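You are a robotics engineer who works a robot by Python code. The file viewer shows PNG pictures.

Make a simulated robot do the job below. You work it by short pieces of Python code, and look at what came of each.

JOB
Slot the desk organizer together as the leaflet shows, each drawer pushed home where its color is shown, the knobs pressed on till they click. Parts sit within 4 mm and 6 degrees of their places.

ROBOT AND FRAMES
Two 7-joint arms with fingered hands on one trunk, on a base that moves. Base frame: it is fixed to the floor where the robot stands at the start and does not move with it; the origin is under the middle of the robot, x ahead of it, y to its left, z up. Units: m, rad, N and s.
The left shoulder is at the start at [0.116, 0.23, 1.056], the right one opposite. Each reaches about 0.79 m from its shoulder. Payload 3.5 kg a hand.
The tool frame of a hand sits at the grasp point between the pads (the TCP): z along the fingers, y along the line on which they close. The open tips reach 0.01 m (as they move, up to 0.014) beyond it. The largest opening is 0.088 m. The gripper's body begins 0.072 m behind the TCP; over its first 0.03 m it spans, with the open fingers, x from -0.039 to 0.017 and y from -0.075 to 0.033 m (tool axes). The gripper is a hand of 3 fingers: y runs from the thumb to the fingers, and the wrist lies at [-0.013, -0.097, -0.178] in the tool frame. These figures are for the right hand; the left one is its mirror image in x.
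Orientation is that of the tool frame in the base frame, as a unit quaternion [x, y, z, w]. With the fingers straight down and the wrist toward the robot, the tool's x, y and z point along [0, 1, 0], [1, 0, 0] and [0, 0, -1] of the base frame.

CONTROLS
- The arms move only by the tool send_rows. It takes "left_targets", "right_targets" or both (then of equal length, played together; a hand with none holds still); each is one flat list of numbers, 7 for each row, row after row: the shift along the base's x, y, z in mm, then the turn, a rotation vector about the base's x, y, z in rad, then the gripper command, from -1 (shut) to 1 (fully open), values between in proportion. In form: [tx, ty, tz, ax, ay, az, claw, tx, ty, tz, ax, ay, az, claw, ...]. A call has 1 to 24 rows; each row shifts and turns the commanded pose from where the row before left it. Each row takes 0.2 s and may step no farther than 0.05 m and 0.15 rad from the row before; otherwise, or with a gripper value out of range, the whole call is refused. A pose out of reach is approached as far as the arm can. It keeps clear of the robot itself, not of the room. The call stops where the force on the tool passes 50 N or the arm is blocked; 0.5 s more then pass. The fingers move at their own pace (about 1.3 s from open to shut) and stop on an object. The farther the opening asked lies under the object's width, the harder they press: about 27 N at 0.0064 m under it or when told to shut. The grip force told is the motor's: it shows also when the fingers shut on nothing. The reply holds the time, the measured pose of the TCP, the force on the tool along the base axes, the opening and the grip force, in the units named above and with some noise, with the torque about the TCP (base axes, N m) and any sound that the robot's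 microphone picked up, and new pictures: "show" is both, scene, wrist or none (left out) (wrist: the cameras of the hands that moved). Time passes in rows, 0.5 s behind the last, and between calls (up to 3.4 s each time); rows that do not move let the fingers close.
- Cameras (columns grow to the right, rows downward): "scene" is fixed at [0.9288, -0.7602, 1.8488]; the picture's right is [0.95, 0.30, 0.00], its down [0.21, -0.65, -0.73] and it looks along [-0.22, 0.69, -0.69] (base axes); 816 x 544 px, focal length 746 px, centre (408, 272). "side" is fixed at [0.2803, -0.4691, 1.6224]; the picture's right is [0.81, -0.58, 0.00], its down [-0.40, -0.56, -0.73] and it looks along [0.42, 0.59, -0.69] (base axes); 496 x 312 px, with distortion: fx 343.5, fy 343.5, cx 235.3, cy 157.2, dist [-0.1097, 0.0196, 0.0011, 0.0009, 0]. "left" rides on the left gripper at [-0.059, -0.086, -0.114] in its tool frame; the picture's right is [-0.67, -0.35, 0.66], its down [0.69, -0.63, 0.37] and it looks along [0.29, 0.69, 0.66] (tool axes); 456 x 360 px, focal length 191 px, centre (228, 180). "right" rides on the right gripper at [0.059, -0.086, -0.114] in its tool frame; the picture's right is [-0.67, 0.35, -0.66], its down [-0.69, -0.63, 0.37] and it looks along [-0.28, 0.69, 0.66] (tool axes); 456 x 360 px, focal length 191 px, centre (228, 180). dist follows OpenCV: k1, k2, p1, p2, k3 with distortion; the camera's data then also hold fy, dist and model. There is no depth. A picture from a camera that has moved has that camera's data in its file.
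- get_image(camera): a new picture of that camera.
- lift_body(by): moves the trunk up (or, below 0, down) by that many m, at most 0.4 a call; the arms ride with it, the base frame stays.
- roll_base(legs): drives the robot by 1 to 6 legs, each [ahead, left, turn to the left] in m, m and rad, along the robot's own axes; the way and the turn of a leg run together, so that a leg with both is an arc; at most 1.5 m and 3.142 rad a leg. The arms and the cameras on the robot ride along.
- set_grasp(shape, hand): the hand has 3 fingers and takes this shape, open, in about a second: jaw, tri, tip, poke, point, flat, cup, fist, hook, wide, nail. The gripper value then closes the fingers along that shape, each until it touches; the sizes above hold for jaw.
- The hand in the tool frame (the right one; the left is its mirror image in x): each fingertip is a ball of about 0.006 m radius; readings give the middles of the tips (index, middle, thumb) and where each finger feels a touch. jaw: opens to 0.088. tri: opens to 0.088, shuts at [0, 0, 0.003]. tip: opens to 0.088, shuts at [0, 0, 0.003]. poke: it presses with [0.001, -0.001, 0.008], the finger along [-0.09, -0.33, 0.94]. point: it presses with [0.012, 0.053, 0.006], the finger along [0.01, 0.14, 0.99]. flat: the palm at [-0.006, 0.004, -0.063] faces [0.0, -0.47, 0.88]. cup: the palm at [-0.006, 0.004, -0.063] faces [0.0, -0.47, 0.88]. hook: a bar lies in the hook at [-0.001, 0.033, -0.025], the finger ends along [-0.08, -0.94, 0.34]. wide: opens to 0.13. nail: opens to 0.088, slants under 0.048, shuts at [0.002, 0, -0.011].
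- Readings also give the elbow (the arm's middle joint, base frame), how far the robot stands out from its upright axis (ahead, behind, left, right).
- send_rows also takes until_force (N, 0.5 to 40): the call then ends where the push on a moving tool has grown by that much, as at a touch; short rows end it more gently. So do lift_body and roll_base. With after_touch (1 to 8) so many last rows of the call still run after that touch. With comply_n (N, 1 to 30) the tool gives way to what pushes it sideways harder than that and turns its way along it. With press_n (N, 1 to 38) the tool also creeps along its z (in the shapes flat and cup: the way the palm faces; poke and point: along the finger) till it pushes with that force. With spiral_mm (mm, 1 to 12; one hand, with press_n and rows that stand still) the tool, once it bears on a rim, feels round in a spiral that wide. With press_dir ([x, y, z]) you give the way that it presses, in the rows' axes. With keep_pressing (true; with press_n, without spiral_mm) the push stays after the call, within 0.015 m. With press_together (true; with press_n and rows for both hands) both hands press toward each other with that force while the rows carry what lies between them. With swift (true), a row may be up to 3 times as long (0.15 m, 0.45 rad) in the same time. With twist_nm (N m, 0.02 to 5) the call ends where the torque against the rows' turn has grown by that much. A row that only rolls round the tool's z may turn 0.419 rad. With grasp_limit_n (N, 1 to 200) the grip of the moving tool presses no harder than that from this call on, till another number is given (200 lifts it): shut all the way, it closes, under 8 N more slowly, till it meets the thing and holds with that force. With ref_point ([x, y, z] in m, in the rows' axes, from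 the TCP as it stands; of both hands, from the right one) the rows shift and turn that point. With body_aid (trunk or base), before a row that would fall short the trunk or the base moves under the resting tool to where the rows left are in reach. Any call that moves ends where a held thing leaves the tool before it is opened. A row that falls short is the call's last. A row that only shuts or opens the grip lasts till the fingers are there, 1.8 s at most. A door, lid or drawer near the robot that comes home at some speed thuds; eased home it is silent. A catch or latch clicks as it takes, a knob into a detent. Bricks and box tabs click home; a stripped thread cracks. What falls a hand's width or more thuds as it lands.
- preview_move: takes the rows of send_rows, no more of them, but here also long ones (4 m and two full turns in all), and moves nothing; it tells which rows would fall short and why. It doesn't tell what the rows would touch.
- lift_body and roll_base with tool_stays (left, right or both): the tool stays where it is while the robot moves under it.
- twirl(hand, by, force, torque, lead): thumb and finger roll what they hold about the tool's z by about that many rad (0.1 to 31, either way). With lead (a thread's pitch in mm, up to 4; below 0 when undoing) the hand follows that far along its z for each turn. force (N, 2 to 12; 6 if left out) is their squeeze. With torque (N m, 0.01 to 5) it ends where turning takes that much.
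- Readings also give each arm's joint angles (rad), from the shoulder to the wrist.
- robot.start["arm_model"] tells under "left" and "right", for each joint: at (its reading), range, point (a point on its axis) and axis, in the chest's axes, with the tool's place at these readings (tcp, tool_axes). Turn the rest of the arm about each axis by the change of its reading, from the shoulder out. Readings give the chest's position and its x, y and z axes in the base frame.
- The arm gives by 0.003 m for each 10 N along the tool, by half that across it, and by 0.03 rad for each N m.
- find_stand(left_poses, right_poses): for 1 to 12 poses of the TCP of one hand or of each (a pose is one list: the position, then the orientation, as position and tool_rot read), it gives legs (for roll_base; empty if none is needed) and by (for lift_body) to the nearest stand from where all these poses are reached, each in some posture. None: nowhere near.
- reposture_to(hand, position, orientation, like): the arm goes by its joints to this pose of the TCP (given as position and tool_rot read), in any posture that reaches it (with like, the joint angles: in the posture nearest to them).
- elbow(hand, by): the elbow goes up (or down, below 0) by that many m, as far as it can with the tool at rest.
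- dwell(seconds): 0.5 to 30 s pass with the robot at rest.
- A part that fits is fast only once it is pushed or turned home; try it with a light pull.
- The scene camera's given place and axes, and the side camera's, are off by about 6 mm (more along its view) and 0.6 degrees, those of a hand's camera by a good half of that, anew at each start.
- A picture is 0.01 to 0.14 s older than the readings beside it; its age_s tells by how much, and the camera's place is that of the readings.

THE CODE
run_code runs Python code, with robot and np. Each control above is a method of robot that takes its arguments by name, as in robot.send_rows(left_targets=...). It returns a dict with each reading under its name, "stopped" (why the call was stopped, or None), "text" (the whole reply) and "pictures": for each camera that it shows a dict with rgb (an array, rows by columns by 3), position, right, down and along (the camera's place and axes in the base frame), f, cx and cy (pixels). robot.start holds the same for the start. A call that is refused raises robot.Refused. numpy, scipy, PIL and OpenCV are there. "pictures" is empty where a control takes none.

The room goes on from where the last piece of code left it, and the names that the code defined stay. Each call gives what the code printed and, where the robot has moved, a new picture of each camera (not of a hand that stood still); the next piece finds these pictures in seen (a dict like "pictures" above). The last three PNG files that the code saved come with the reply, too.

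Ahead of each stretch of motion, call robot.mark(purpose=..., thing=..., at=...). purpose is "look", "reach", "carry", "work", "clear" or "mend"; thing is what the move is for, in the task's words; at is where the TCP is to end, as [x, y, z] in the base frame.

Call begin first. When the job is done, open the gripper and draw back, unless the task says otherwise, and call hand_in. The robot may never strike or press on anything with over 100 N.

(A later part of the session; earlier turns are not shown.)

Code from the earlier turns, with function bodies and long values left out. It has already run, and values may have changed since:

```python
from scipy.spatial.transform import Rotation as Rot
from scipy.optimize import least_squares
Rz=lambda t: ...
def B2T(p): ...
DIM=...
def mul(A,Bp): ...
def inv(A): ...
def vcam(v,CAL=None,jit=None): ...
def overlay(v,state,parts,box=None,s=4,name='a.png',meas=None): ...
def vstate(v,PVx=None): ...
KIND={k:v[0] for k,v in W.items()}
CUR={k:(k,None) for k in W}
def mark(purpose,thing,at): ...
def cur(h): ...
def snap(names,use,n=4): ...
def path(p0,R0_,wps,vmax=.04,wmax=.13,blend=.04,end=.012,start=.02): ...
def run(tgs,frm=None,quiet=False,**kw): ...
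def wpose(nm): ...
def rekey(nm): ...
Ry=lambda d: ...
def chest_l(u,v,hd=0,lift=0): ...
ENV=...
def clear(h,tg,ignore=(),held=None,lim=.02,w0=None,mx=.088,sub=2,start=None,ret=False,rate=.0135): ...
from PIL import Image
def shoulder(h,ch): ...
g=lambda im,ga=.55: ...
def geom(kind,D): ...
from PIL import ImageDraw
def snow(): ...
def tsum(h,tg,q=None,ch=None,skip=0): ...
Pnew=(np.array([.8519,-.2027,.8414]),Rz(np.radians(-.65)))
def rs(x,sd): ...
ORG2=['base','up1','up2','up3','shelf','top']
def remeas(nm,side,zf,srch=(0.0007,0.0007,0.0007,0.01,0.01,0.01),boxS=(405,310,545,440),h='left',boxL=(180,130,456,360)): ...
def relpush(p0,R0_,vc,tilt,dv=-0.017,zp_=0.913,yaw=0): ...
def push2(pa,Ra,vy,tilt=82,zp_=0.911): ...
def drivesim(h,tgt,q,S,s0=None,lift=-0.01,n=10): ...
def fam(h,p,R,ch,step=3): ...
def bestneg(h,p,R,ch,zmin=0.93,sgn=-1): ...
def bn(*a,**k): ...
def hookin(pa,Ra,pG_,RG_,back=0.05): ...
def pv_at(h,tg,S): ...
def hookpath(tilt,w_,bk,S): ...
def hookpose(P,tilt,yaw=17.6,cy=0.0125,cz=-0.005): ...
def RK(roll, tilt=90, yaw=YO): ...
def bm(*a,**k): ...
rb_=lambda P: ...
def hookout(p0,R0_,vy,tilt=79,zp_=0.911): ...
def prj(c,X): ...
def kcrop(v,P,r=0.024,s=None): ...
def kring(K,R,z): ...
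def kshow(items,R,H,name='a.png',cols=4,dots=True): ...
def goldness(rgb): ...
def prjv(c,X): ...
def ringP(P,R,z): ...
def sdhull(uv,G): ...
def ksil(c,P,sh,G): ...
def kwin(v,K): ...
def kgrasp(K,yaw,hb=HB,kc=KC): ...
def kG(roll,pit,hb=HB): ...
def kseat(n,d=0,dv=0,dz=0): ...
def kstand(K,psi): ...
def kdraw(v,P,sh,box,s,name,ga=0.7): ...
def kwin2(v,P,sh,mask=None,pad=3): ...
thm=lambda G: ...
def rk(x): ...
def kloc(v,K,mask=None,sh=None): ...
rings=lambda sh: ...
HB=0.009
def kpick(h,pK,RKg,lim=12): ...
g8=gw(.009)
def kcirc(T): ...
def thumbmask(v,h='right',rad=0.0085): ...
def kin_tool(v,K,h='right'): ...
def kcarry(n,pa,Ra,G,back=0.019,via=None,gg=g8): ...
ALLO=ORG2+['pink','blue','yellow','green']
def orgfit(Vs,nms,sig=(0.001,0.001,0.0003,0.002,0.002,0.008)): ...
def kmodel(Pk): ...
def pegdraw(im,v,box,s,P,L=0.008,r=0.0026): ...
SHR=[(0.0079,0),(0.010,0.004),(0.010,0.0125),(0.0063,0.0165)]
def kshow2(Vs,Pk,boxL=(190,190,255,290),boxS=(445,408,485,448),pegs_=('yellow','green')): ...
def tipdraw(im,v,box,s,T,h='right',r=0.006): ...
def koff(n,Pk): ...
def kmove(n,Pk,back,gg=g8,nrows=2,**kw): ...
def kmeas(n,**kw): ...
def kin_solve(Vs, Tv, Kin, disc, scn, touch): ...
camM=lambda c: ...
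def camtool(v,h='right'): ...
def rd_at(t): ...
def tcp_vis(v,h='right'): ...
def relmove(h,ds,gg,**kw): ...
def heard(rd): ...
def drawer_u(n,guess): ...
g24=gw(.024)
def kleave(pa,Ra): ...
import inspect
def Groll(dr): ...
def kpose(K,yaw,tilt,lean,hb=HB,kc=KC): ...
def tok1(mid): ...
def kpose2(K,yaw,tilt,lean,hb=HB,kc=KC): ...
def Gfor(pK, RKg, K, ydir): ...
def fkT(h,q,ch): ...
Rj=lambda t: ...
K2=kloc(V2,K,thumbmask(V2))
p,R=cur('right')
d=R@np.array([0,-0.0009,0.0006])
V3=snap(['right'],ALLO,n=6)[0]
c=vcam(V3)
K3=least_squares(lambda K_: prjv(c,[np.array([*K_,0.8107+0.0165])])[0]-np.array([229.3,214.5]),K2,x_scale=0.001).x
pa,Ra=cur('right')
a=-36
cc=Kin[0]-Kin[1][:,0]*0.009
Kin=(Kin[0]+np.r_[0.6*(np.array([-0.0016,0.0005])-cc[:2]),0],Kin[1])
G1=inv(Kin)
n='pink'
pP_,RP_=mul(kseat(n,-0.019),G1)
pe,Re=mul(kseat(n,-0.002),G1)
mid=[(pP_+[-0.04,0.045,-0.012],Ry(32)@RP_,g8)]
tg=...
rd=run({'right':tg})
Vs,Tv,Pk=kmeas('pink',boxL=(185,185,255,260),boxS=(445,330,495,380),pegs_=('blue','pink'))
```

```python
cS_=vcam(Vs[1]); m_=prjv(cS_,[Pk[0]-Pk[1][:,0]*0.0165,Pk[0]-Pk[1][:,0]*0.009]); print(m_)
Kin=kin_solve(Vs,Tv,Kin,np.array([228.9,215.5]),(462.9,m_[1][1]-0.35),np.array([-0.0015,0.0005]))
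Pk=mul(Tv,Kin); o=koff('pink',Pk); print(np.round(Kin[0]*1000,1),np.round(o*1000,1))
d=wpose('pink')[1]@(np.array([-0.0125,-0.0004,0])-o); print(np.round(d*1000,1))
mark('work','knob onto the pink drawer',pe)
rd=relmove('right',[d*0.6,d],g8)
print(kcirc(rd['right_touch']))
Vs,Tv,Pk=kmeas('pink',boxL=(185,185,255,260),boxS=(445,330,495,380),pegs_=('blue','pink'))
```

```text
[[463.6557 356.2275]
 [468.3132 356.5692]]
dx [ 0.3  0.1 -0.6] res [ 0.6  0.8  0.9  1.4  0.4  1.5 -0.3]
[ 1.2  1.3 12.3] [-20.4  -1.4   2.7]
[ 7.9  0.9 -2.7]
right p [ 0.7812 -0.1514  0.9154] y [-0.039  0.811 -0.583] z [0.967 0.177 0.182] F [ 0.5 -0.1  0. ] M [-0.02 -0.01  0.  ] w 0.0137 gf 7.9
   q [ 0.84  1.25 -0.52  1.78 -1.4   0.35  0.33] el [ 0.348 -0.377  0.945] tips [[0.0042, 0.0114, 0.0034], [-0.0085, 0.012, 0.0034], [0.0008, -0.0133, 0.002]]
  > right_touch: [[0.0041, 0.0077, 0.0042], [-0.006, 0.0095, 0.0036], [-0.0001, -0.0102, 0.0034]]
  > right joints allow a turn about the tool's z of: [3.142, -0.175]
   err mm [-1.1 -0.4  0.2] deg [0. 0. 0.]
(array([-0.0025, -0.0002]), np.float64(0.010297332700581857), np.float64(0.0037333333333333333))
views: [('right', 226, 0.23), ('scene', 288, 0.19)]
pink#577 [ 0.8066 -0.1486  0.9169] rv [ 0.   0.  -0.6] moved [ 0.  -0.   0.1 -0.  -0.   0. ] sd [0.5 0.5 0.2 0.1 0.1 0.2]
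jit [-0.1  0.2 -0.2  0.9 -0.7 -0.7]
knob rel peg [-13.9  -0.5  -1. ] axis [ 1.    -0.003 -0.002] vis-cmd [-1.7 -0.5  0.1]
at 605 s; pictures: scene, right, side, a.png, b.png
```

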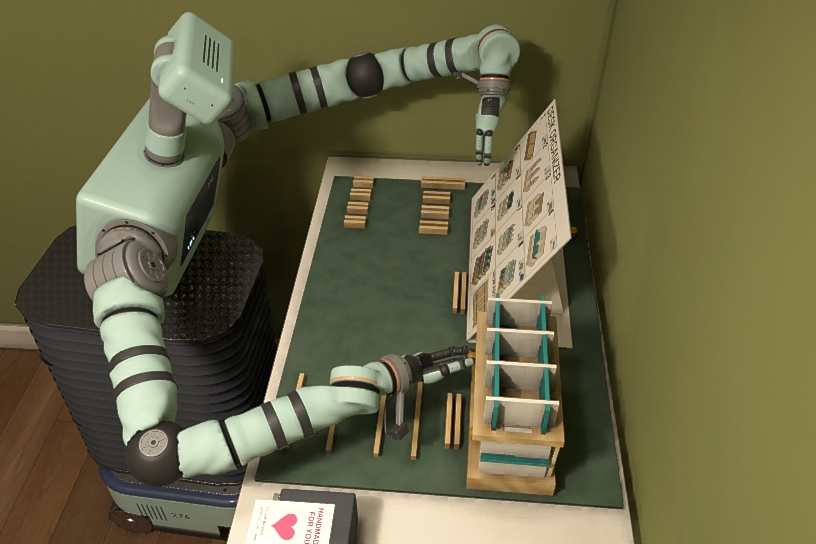

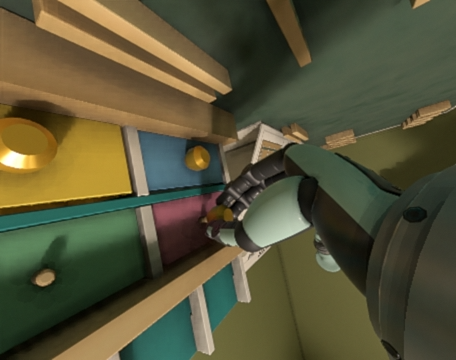

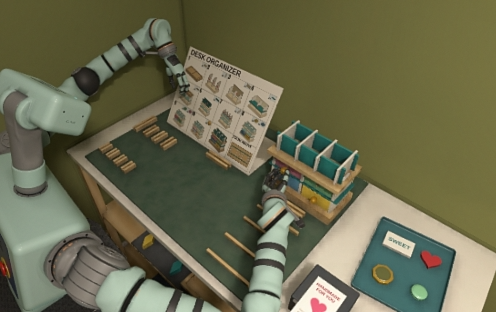

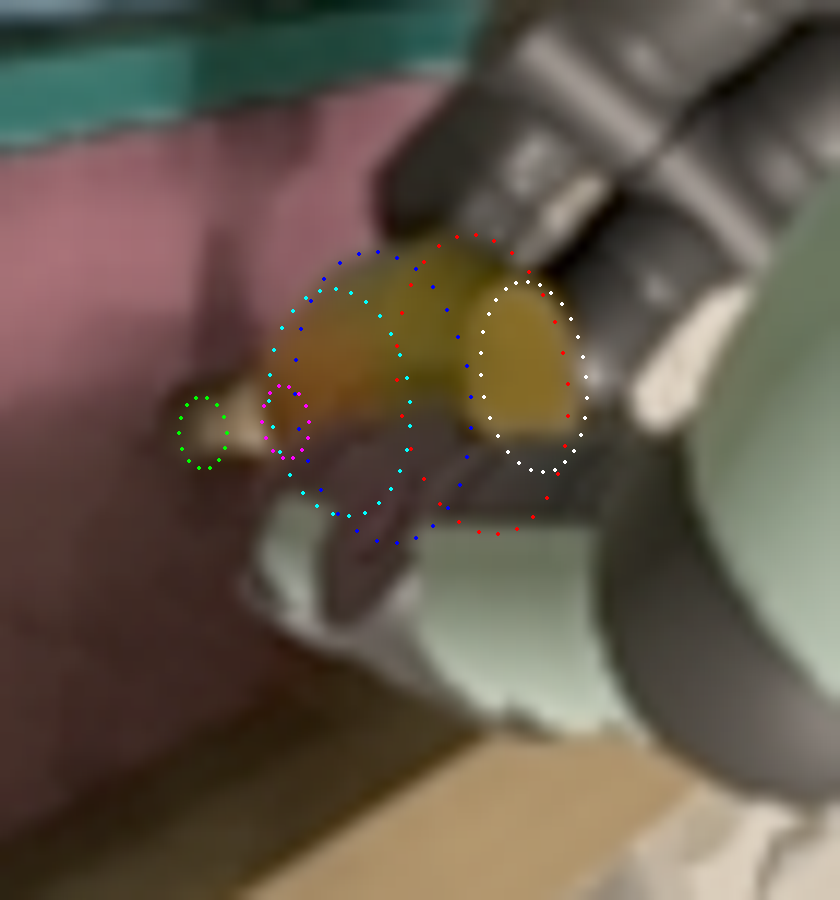

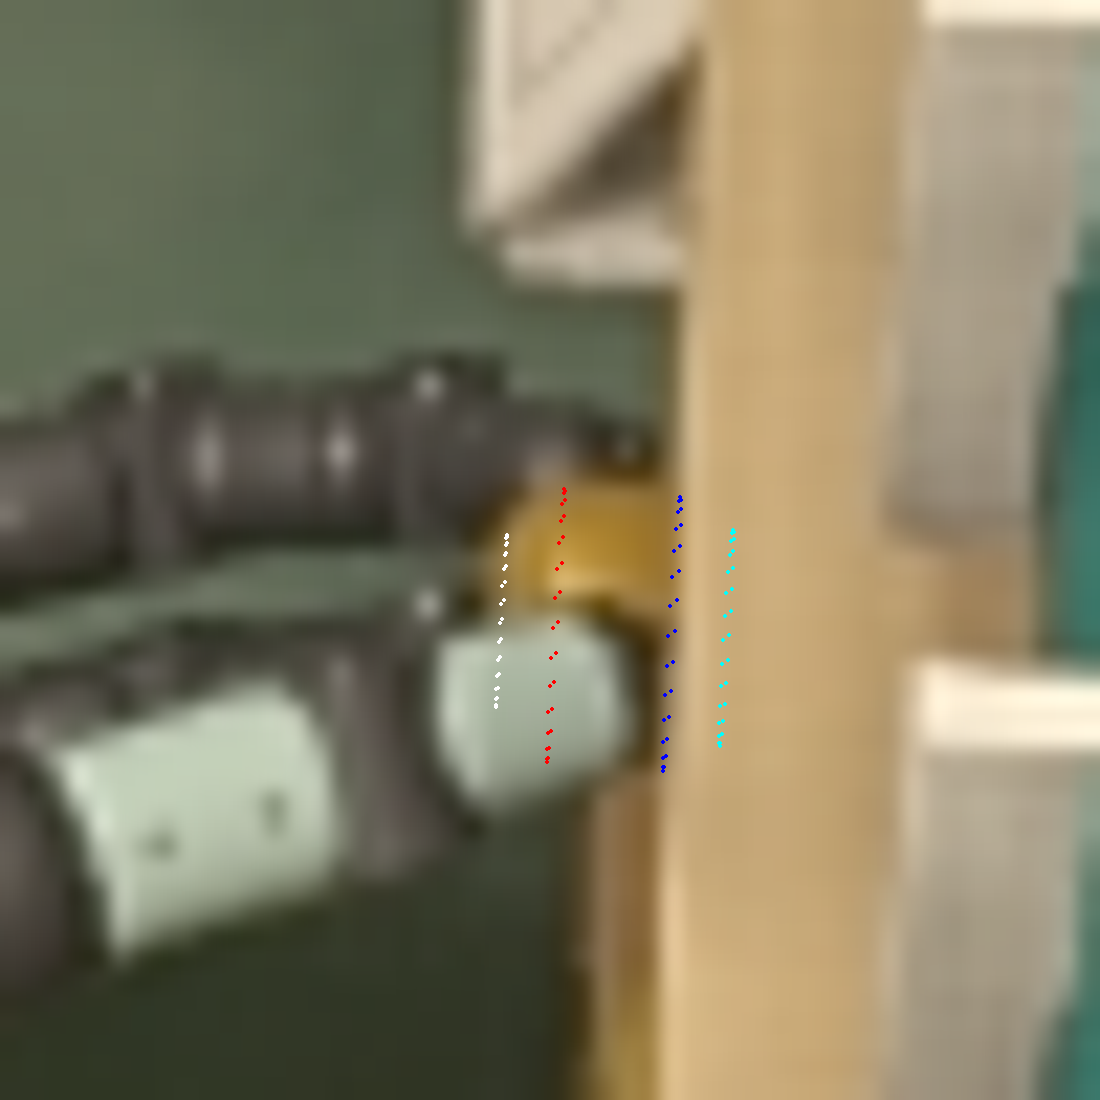

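```python
ax=wpose('pink')[1][:,0]
rd=relmove('right',[ax*0.002*(i+1)+np.array([0,-0.0001,0.0004]) for i in range(8)],g8,until_force=3)
print(heard(rd),rd['stopped'],kcirc(rd['right_touch']))
V0=snap(['right'],ALLO,n=6)[0]; im0=V0['cam']['rgb'].copy()
Image.fromarray(np.clip(g(im0,0.7),0,255).astype('uint8')).crop((140,160,280,300)).resize((980,980),Image.BICUBIC).save('a.png')
```

```text
STOPPED: stopped in row 8 (right hand): the force on the tool changed by as much as was asked; the commanded pose now lies on the row's line, as far along as the tool got
right p [ 0.7943 -0.1516  0.9152] y [-0.037  0.812 -0.583] z [0.968 0.175 0.183] F [-0.4  0.3  1.2] M [-0.   -0.01 -0.05] w 0.0138 gf 8.1
   q [ 0.87  1.21 -0.52  1.73 -1.39  0.38  0.28] el [ 0.357 -0.372  0.936] tips [[0.0053, 0.0111, 0.0028], [-0.0085, 0.012, 0.0034], [-0.0001, -0.013, 0.002]]
  > right_touch: [[0.0047, 0.0083, 0.0028], [-0.0067, 0.0082, 0.0026], [0.0003, -0.0098, 0.0039]]
  > right joints allow a turn about the tool's z of: [3.142, -0.175]
  > heard: snap
  > stopped in row 8 (right hand): the force on the tool changed by as much as was asked; the commanded pose now lies on the row's line, as far along as the tool got
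   err mm [-3.   0.1 -0.6] deg [ 0.01 -0.05 -0.15]
['heard: snap'] stopped in row 8 (right hand): the force on the tool changed by as much as was asked; the commanded pose now lies on the row's line, as far along as the tool got (array([-0.0009,  0.0001]), np.float64(0.009959455515303006), np.float64(0.0031))
at 607 s; pictures: scene, right, side, a.png
```

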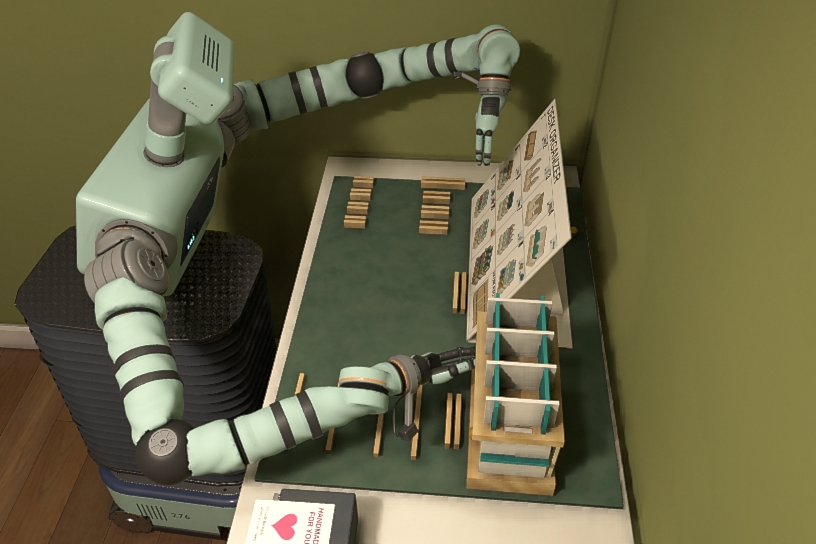

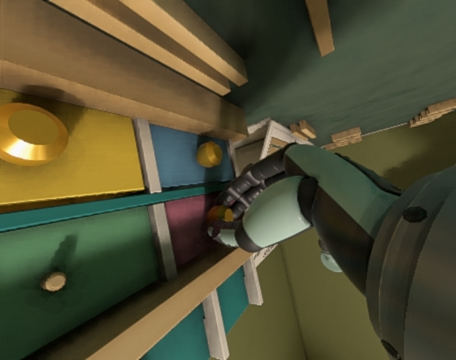

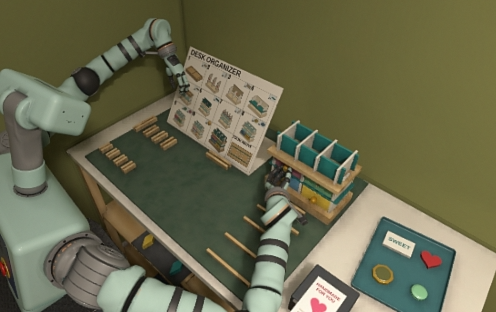

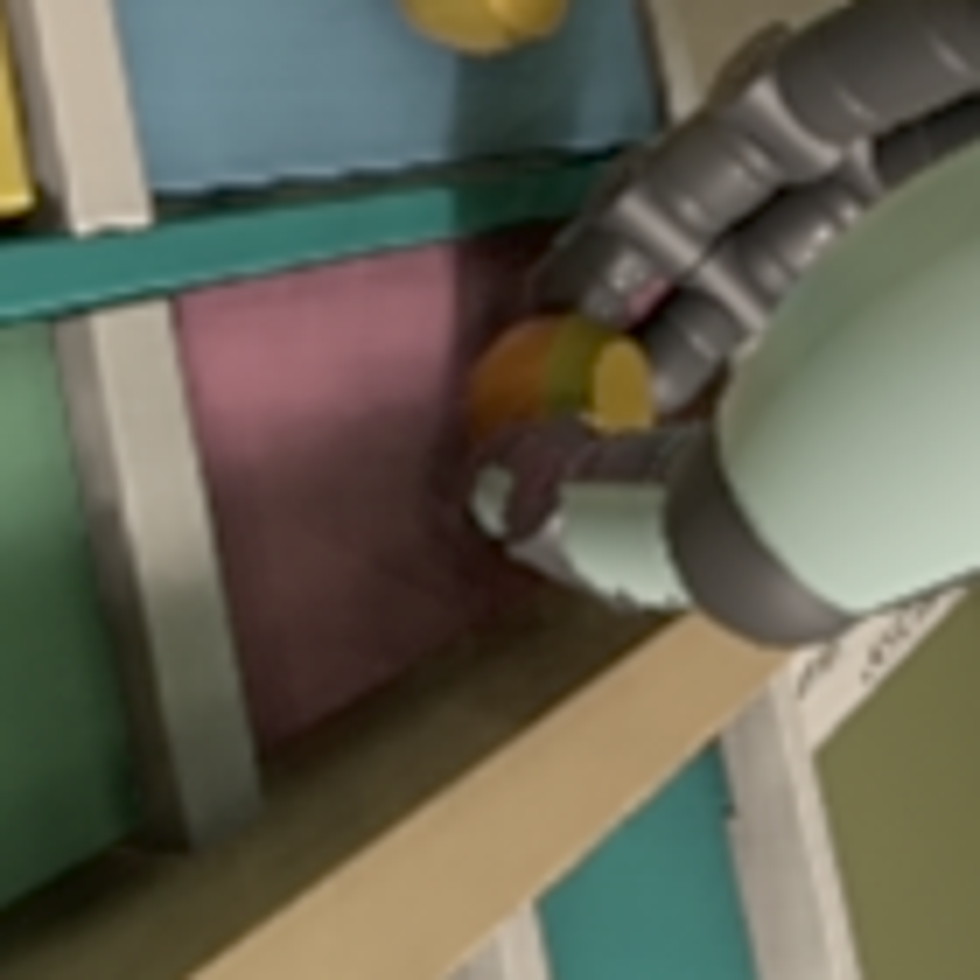

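```python
mark('work','light pull on the pink drawer knob',cur('right')[0]-ax*0.005)
rd=relmove('right',[-ax*0.0025,-ax*0.005],g8)
print(heard(rd),kcirc(rd['right_touch']))
Vs=drawer_u('pink',-0.0055)
A=np.hstack([np.array(Image.fromarray(np.clip(g(i_,0.7),0,255).astype('uint8')).crop((130,160,280,310)).resize((750,750),Image.BICUBIC)) for i_ in (im0,Vs[0]['cam']['rgb'])]); Image.fromarray(A).save('b.png')
```

```text
right p [ 0.7901 -0.1519  0.9142] y [-0.037  0.812 -0.583] z [0.968 0.175 0.183] F [ 0.1 -0.6  0.2] M [ 0.02 -0.01 -0.01] w 0.0139 gf 7.6
   q [ 0.86  1.23 -0.52  1.75 -1.39  0.37  0.3 ] el [ 0.356 -0.375  0.938] tips [[0.0052, 0.0119, 0.0035], [-0.0085, 0.012, 0.0034], [-0.0001, -0.013, 0.002]]
  > right_touch: [[0.004, 0.0079, 0.0043], [-0.0069, 0.0091, 0.0016], [-0.0003, -0.0101, 0.0043]]
  > right joints allow a turn about the tool's z of: [3.142, -0.175]
   err mm [ 0.8 -0.4 -1. ] deg [0. 0. 0.]
[] (array([-0.0024, -0.0001]), np.float64(0.01023098118045272), np.float64(0.0034000000000000002))
views: [('right', 284, 0.25), ('scene', 289, 0.2)]
pink#591 [ 0.8065 -0.1485  0.9173] rv [-0.  -0.  -0.6] moved [ 0.7  0.   0.3 -0.   0.   0. ] sd [0.8 0.5 0.2 0.1 0.1 0.2]
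jit [ 0.   0.2 -0.4  0.4 -0.2  0. ]
knob rel peg [-4.7 -0.7 -1.1]
at 608 s; pictures: scene, right, side, a.png, b.png
```

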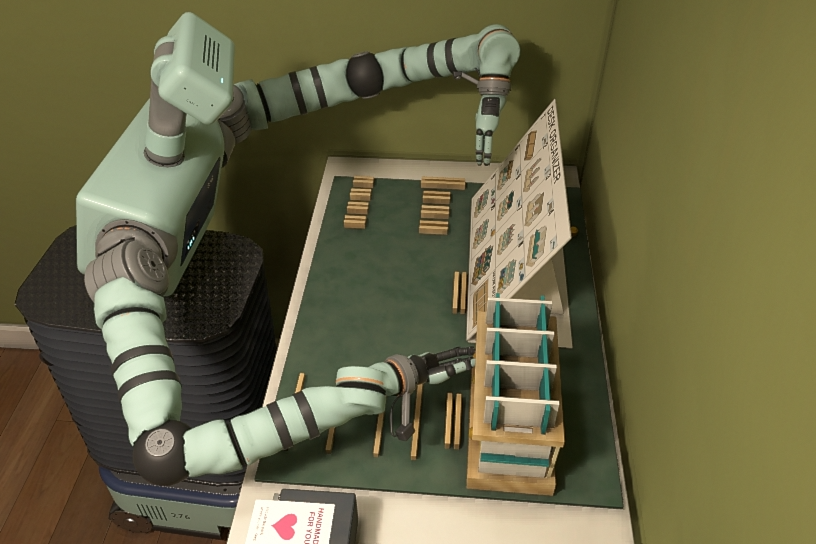

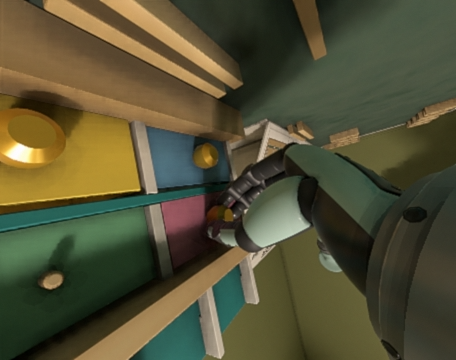

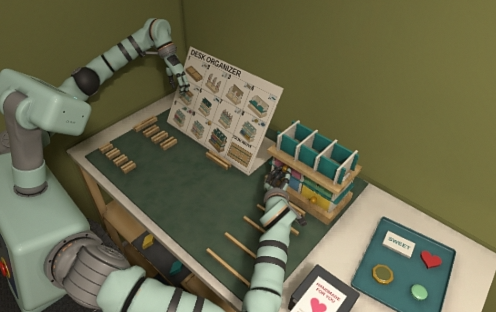

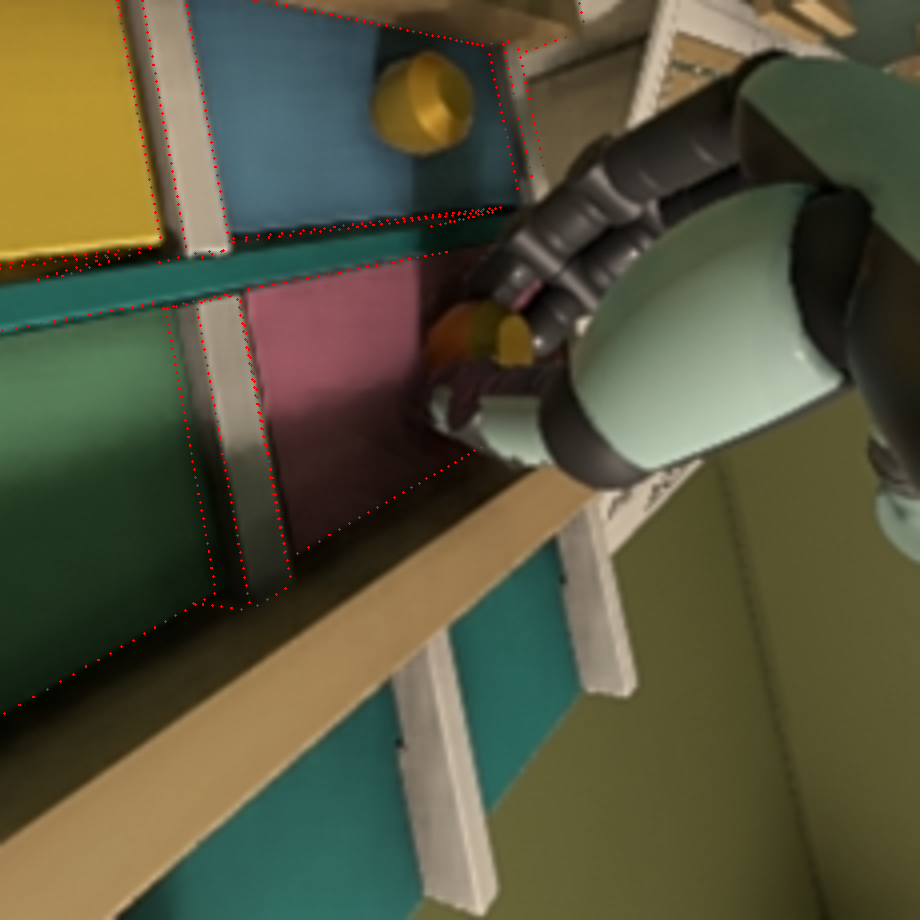

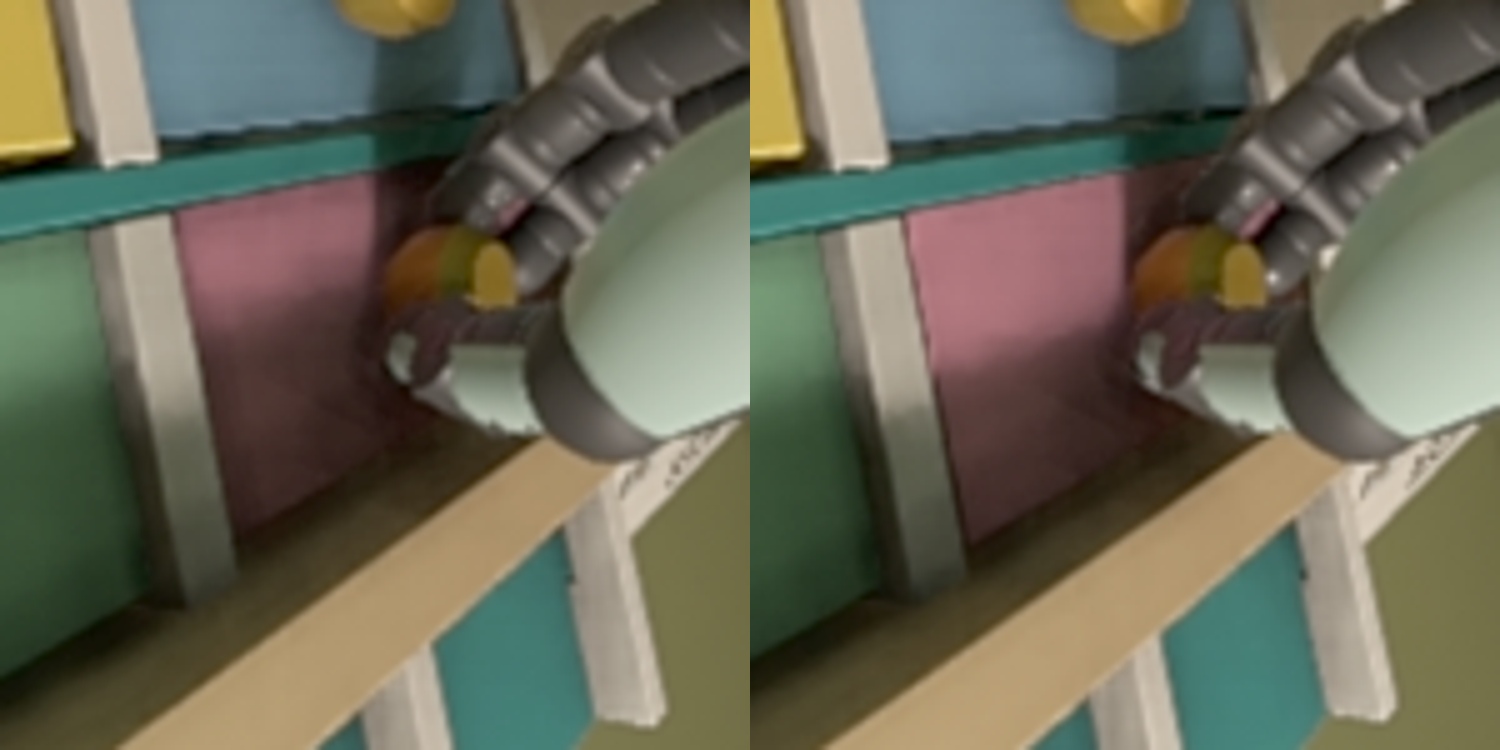

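```python
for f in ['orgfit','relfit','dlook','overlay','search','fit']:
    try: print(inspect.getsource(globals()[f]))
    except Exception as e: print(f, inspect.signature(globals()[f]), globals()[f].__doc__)
print(ALLO,ORG2)
for k_ in ALLO:
    P=mul(inv(Pnew),wpose(k_)); B=geom(KIND[k_],DIM)[1]; X=np.array([[b[i][0],b[j][1],b[k][2]] for b in B for i in (0,1) for j in (0,1) for k in (0,1)])@P[1].T+P[0]
    print(k_,np.round(X.min(0)*1000,1),np.round(X.max(0)*1000,1))
```

```text
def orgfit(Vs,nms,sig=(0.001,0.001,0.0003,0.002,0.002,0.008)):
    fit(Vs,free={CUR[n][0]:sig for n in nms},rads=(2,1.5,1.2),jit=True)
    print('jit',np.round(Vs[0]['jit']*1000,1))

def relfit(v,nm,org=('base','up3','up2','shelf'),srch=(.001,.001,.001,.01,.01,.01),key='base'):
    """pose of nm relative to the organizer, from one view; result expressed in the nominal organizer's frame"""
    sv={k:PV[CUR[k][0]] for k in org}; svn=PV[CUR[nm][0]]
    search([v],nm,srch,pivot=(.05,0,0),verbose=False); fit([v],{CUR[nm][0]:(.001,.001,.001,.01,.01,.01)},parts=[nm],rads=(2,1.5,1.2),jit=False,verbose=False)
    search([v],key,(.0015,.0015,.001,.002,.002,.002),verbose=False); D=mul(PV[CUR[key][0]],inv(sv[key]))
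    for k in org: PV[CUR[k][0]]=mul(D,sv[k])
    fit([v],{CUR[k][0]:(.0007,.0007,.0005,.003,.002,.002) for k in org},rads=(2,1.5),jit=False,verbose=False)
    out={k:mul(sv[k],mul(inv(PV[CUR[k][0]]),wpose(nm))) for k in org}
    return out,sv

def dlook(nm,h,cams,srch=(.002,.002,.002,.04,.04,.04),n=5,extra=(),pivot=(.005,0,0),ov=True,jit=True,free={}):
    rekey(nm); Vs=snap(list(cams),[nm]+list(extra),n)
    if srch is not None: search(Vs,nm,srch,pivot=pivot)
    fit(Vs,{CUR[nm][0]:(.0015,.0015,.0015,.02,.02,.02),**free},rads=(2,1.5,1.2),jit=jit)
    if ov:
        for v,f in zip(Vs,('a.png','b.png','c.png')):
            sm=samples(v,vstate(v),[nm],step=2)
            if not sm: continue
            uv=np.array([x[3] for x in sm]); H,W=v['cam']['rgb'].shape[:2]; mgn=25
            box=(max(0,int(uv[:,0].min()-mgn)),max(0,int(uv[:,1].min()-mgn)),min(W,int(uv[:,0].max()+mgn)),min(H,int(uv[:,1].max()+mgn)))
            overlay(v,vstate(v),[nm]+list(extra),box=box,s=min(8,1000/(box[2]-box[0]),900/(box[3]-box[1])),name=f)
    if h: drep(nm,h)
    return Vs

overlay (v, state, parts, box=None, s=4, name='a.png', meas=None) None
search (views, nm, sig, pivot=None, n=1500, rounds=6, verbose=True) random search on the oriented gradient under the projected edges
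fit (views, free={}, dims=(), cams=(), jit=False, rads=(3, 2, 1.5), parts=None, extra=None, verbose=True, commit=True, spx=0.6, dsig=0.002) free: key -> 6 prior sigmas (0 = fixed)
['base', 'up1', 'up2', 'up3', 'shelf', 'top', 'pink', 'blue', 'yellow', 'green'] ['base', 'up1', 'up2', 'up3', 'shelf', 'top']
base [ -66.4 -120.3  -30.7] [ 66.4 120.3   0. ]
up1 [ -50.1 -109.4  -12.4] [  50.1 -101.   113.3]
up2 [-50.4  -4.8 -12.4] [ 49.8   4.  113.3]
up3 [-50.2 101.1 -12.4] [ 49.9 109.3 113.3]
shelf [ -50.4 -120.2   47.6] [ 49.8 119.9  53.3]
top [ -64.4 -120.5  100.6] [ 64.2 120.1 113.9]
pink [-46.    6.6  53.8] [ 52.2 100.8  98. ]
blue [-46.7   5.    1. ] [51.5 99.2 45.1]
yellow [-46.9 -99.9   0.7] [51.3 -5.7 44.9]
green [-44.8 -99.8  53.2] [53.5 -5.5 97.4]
at 608 s; pictures: none, as the robot has not moved
```

```python
print([k for k in CUR])
k_='back'; P=mul(inv(Pnew),wpose(k_)); B=geom(KIND[k_],DIM)[1]; print(np.round(P[0]*1000,1),np.round(np.degrees(Rot.from_matrix(P[1]).as_rotvec()),2),np.round(np.array(B)*1000,1))
for k_ in ALLO+['back']: rekey(k_)
Vb=snap(['scene','side'],ALLO+['back'],n=12)
overlay(Vb[0],vstate(Vb[0]),ALLO+['back'],box=(520,400,580,500),s=10,name='a.png')
Image.fromarray(np.clip(g(Vb[0]['cam']['rgb'],0.7),0,255).astype('uint8')).crop((520,400,580,500)).resize((600,1000),Image.BICUBIC).save('b.png')
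```

```text
['mat', 'base', 'top', 'shelf', 'up1', 'up2', 'up3', 'back', 'longA', 'longB', 's1', 's2', 's3', 's4', 'green', 'yellow', 'pink', 'leaf', 'blue']
[ 55.6   0.  -12.4] [0. 0. 0.] [[[  -3.  -108.7    0. ]
  [   3.   108.7  112.2]]]
at 608 s; pictures: a.png, b.png
```

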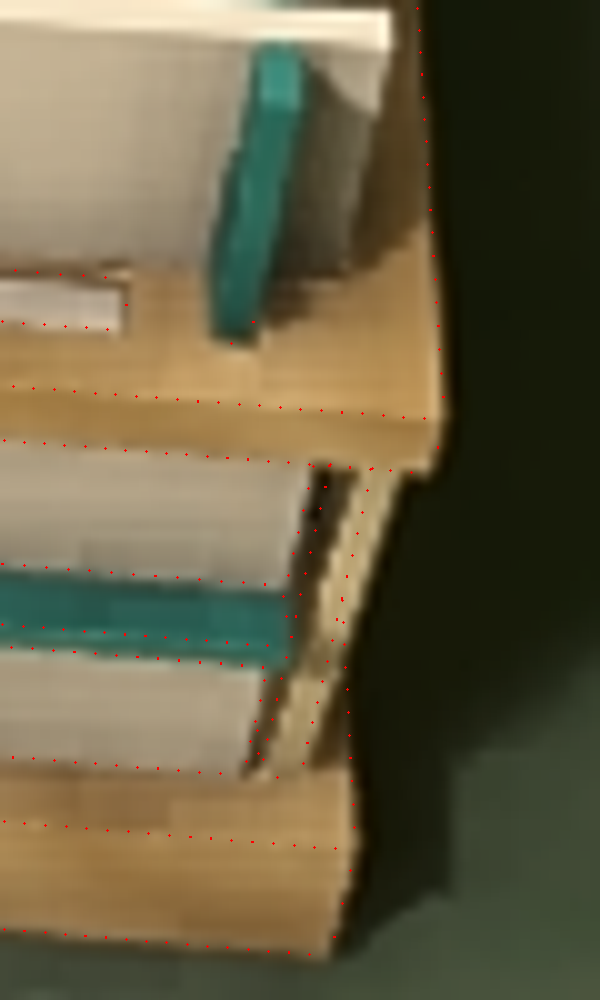

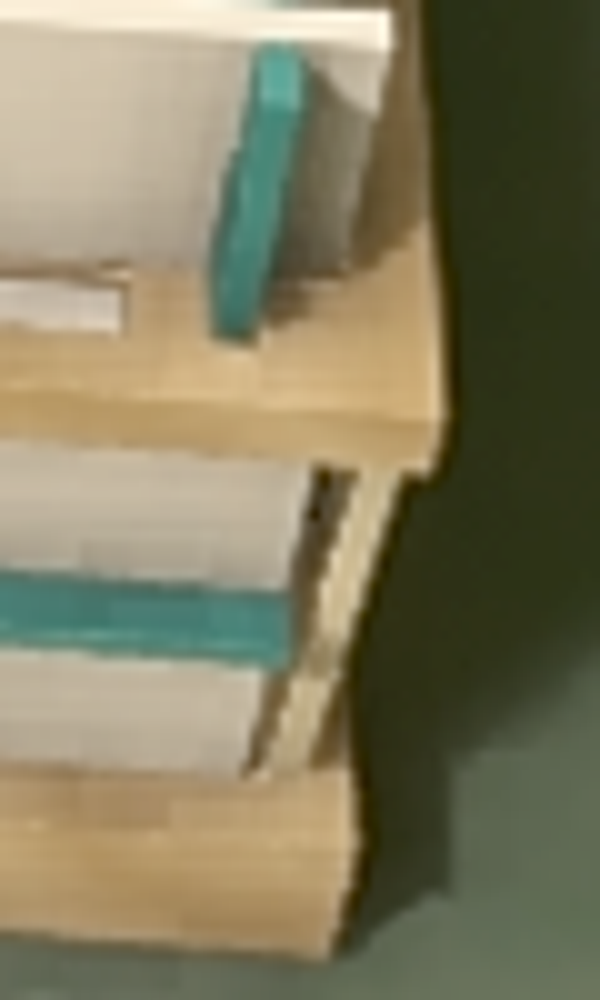

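```python
Vh=snap(['right'],ALLO,n=16)[0]; c=vcam(Vh); print(B2T(c['position']))
def zoom(V,box,s,ga=0.8):
    return Image.fromarray(np.clip(g(V['cam']['rgb'],ga),0,255).astype('uint8')).crop(box).resize(((box[2]-box[0])*s,(box[3]-box[1])*s),Image.BICUBIC)
def drawl(im,V,box,s,a,b,col,n=40):
    d_=ImageDraw.Draw(im); X=np.array(a)+np.linspace(0,1,n)[:,None]*(np.array(b)-np.array(a)); X=X/1000@Pnew[1].T+Pnew[0]
    for u_,w_ in prjv(vcam(V),X): x,y=(u_+.5-box[0])*s,(w_+.5-box[1])*s; d_.ellipse([x-1.2,y-1.2,x+1.2,y+1.2],fill=col)
box=(95,100,185,150); s=14
im=zoom(Vh,box,s); im.save('b.png')
drawl(im,Vh,box,s,(-50.2,-60,0),(-50.2,60,0),'red',80); drawl(im,Vh,box,s,(-46.7,-60,0),(-46.7,60,0),'cyan',80)
drawl(im,Vh,box,s,(-50.2,-4.4,0),(-50.2,-4.4,45),'white'); drawl(im,Vh,box,s,(-50.2,4.0,0),(-50.2,4.0,45),'white'); drawl(im,Vh,box,s,(-66.4,-60,0),(-66.4,60,0),'yellow',80)
im.save('a.png')
```

```text
[ 0.6975 -0.2755  0.8979]
at 608 s; pictures: b.png, a.png
```

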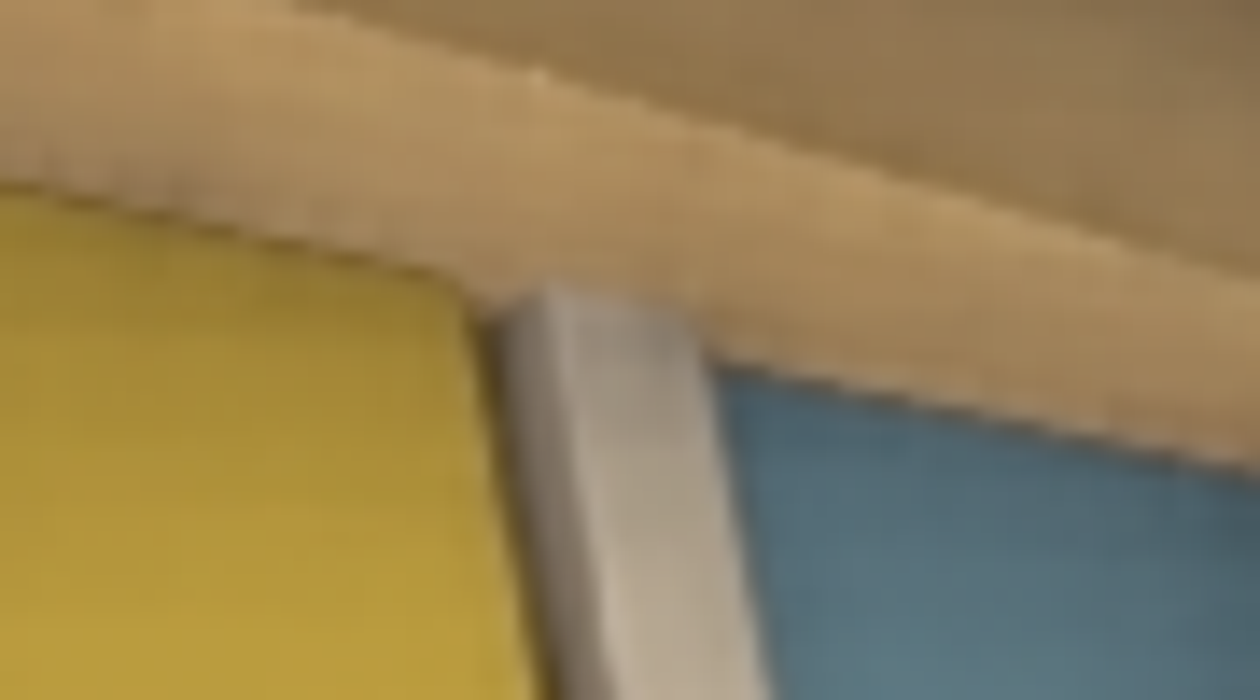

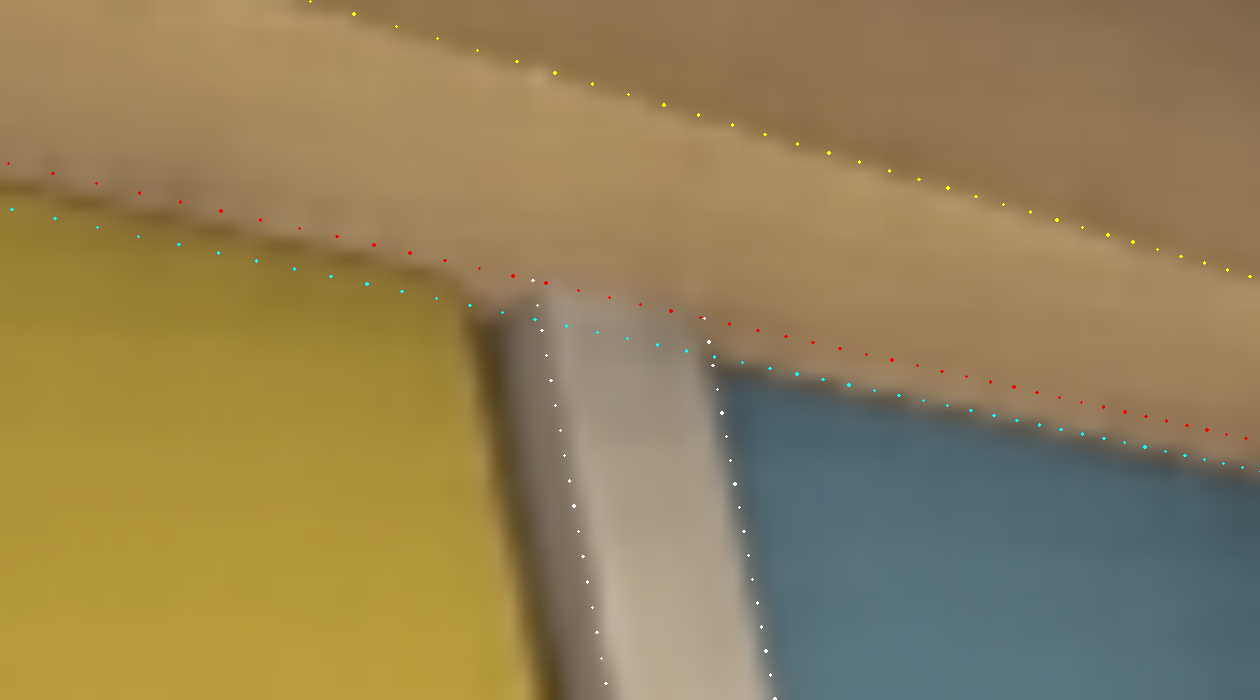

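```python
from scipy.ndimage import map_coordinates
def prof(V,x,y,zs,rgb=None):
    rgb=V['cam']['rgb'] if rgb is None else rgb
    X=np.array([[x,yy,z] for z in zs for yy in y])/1000@Pnew[1].T+Pnew[0]; uv=prjv(vcam(V),X)
    return map_coordinates(np.asarray(rgb,float).mean(2),[uv[:,1],uv[:,0]],order=1).reshape(len(zs),len(y)).mean(1)
zs=np.arange(56,98,1.0)
def edge(p):
    d=np.convolve(-np.gradient(p),np.ones(5)/5,'same'); d[:2]=0; d[-3:]=0; i=d.argmax(); w=np.clip(d[max(0,i-6):i+7],0,None)**2; return (zs[max(0,i-6):i+7]*w).sum()/w.sum()
for V_,nm in ((V0,'before pull'),(Vh,'now')):
    print(nm)
    for lab,x,y in (('upright',-50.2,np.linspace(-2.5,2.5,5)),('pink',-50 if V_ is Vh else -45.5,np.linspace(12,22,6)),('pink2',-50 if V_ is Vh else -45.5,np.linspace(24,34,6)),('green',-46.5,np.linspace(-25,-12,6)),('green2',-46.5,np.linspace(-42,-30,6)),('green3',-46.5,np.linspace(-90,-70,6))):
        p=prof(V_,x,y,zs); print(' ',lab,round(edge(p),1),np.round(p[::3]).astype(int))
```

```text
before pull
  upright 76.6 [140 138 136 136 139 135 122  94  63  56  54  45  40  36]
  pink 68.8 [81 93 96 89 70 50 37 32 33 32 27 24 23 20]
  pink2 68.7 [78 89 90 80 66 43 33 28 26 25 19 19 18 16]
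  green 69.5 [80 92 92 87 74 53 40 37 35 35 33 29 23 19]
  green2 70.0 [82 91 85 81 72 52 38 35 35 35 33 32 26 19]
code411:8: RuntimeWarning: invalid value encountered in scalar divide
  d=np.convolve(-np.gradient(p),np.ones(5)/5,'same'); d[:2]=0; d[-3:]=0; i=d.argmax(); w=np.clip(d[max(0,i-6):i+7],0,None)**2; return (zs[max(0,i-6):i+7]*w).sum()/w.sum()
  green3 nan [0 0 0 0 0 0 0 0 0 0 0 0 0 0]
now
  upright 76.5 [142 140 138 136 140 136 125  88  62  54  52  43  39  33]
  pink 74.2 [102 106 105 106 105  98  74  47  38  36  31  27  26  21]
  pink2 74.8 [99 99 99 96 94 87 70 39 29 24 20 20 19 16]
  green 69.6 [85 95 95 89 76 55 40 36 35 34 33 28 23 19]
  green2 70.0 [86 94 89 84 75 53 38 35 35 34 33 32 25 19]
  green3 nan [0 0 0 0 0 0 0 0 0 0 0 0 0 0]
at 608 s; pictures: none, as the robot has not moved
```

```python
def topdepth(V):
    zu=edge(prof(V,-50.2,np.linspace(-2.5,2.5,5),zs)); k=(100.6-zu)/14.2; o={}
    for lab,y in (('pink',np.linspace(12,26,8)),('green',np.linspace(-30,-12,8))):
        x=-47
        for _ in range(2): x=-50.2+(zu-edge(prof(V,x,y,zs)))/k
        o[lab]=round(x,1)
    return round(zu,1),o
mark('work','pink drawer pushed home by its knob',cur('right')[0]+ax*0.0026)
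rd=relmove('right',[ax*0.0015,ax*0.0026,ax*0.0026],g8)
Vh=snap(['right'],ALLO,n=12)[0]; print(topdepth(Vh))
```

```text
right p [ 0.7912 -0.1517  0.9161] y [-0.037  0.812 -0.583] z [0.968 0.175 0.183] F [ 0.4 -0.4  0.7] M [-0.   -0.01 -0.06] w 0.0139 gf 7.8
   q [ 0.87  1.22 -0.52  1.74 -1.39  0.38  0.29] el [ 0.356 -0.371  0.938] tips [[0.005, 0.0109, 0.0031], [-0.0085, 0.012, 0.0034], [-0.0001, -0.013, 0.002]]
  > right_touch: [[0.0038, 0.0074, 0.003], [-0.0074, 0.0091, 0.0017], [-0.0002, -0.0101, 0.0042]]
  > right joints allow a turn about the tool's z of: [3.142, -0.175]
   err mm [-1.5  0.2  1.9] deg [0. 0. 0.]
(np.float64(76.6), {'pink': np.float64(-46.8), 'green': np.float64(-45.7)})
at 609 s; pictures: scene, side
```

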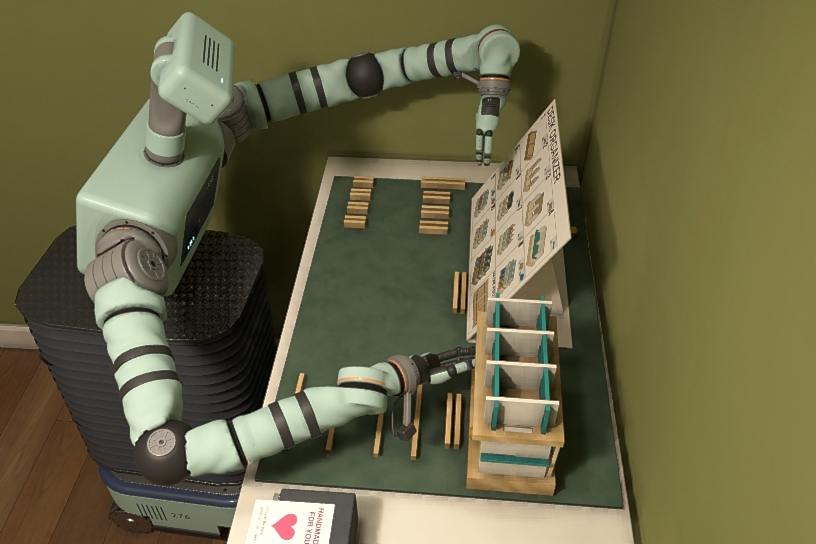

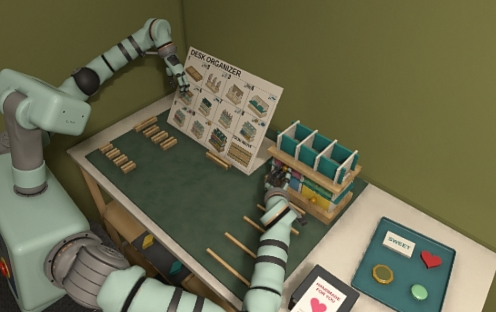

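```python
for k,b in ENV.items(): print(k,np.round(b,3).tolist())
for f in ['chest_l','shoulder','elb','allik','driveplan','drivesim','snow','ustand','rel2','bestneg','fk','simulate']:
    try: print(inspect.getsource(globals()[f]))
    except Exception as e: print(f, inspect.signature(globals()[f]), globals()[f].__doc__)
print(wpose('mat'),geom('mat',DIM)[1])
for lift in (-0.12,-0.08,-0.04,-0.01,0.05,0.1):
    ch=chest_l(0.177,0.19,0,lift); print(lift,np.round(ch[0],3),np.round(shoulder('left',ch),3))
```

```text
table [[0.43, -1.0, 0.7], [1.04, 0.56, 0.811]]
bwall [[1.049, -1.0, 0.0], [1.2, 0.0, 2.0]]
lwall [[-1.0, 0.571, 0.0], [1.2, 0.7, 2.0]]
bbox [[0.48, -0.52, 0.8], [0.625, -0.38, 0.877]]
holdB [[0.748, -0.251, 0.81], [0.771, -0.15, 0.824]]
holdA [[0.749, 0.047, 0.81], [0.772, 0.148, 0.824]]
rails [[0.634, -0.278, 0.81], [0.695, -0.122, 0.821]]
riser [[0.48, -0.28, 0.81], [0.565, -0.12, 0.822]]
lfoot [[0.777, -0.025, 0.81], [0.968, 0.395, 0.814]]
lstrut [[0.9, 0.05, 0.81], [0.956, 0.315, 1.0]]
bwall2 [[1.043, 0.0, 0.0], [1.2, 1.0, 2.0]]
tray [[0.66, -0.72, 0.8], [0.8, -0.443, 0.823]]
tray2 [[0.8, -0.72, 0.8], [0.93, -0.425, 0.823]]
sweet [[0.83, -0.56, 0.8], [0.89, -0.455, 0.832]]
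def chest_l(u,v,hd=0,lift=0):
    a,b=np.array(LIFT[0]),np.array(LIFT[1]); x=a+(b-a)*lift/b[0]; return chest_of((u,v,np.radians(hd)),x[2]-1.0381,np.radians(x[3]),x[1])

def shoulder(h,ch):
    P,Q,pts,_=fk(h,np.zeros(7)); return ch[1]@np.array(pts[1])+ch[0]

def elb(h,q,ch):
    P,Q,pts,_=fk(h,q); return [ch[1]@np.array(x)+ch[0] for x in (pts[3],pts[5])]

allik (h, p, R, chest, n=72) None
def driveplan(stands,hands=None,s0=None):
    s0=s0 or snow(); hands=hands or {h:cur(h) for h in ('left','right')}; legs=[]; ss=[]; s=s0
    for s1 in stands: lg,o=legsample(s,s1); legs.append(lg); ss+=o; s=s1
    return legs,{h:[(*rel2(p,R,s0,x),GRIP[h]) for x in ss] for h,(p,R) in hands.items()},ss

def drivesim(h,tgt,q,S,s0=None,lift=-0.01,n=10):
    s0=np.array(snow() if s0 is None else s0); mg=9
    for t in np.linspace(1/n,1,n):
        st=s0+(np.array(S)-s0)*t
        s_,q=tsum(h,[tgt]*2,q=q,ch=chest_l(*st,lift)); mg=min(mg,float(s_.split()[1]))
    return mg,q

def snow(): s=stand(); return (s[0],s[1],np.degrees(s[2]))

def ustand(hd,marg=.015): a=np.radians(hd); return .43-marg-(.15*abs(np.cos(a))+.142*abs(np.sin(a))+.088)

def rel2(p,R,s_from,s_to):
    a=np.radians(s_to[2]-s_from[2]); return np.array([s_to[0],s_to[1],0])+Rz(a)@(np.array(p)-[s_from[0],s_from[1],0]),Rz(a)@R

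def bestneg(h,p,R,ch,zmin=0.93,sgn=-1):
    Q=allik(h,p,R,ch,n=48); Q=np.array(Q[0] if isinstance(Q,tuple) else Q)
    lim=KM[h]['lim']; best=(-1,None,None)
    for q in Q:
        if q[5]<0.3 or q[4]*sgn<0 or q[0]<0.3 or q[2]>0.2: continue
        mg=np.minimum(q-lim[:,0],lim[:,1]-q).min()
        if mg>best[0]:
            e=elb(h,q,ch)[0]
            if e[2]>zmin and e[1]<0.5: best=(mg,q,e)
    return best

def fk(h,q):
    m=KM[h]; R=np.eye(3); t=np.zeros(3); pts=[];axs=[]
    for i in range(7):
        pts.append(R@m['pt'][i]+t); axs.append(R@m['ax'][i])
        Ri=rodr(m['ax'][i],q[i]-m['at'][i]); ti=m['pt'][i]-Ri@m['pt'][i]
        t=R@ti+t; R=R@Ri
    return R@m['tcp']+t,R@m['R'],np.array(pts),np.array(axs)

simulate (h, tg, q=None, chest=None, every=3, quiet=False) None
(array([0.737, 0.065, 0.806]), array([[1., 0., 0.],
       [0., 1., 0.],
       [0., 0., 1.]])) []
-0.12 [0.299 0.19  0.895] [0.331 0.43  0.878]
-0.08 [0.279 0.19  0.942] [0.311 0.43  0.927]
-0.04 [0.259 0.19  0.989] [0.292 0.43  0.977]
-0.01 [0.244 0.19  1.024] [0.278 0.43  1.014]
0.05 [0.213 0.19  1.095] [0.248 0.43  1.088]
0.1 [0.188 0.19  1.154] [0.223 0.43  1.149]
at 609 s; pictures: none, as the robot has not moved
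```

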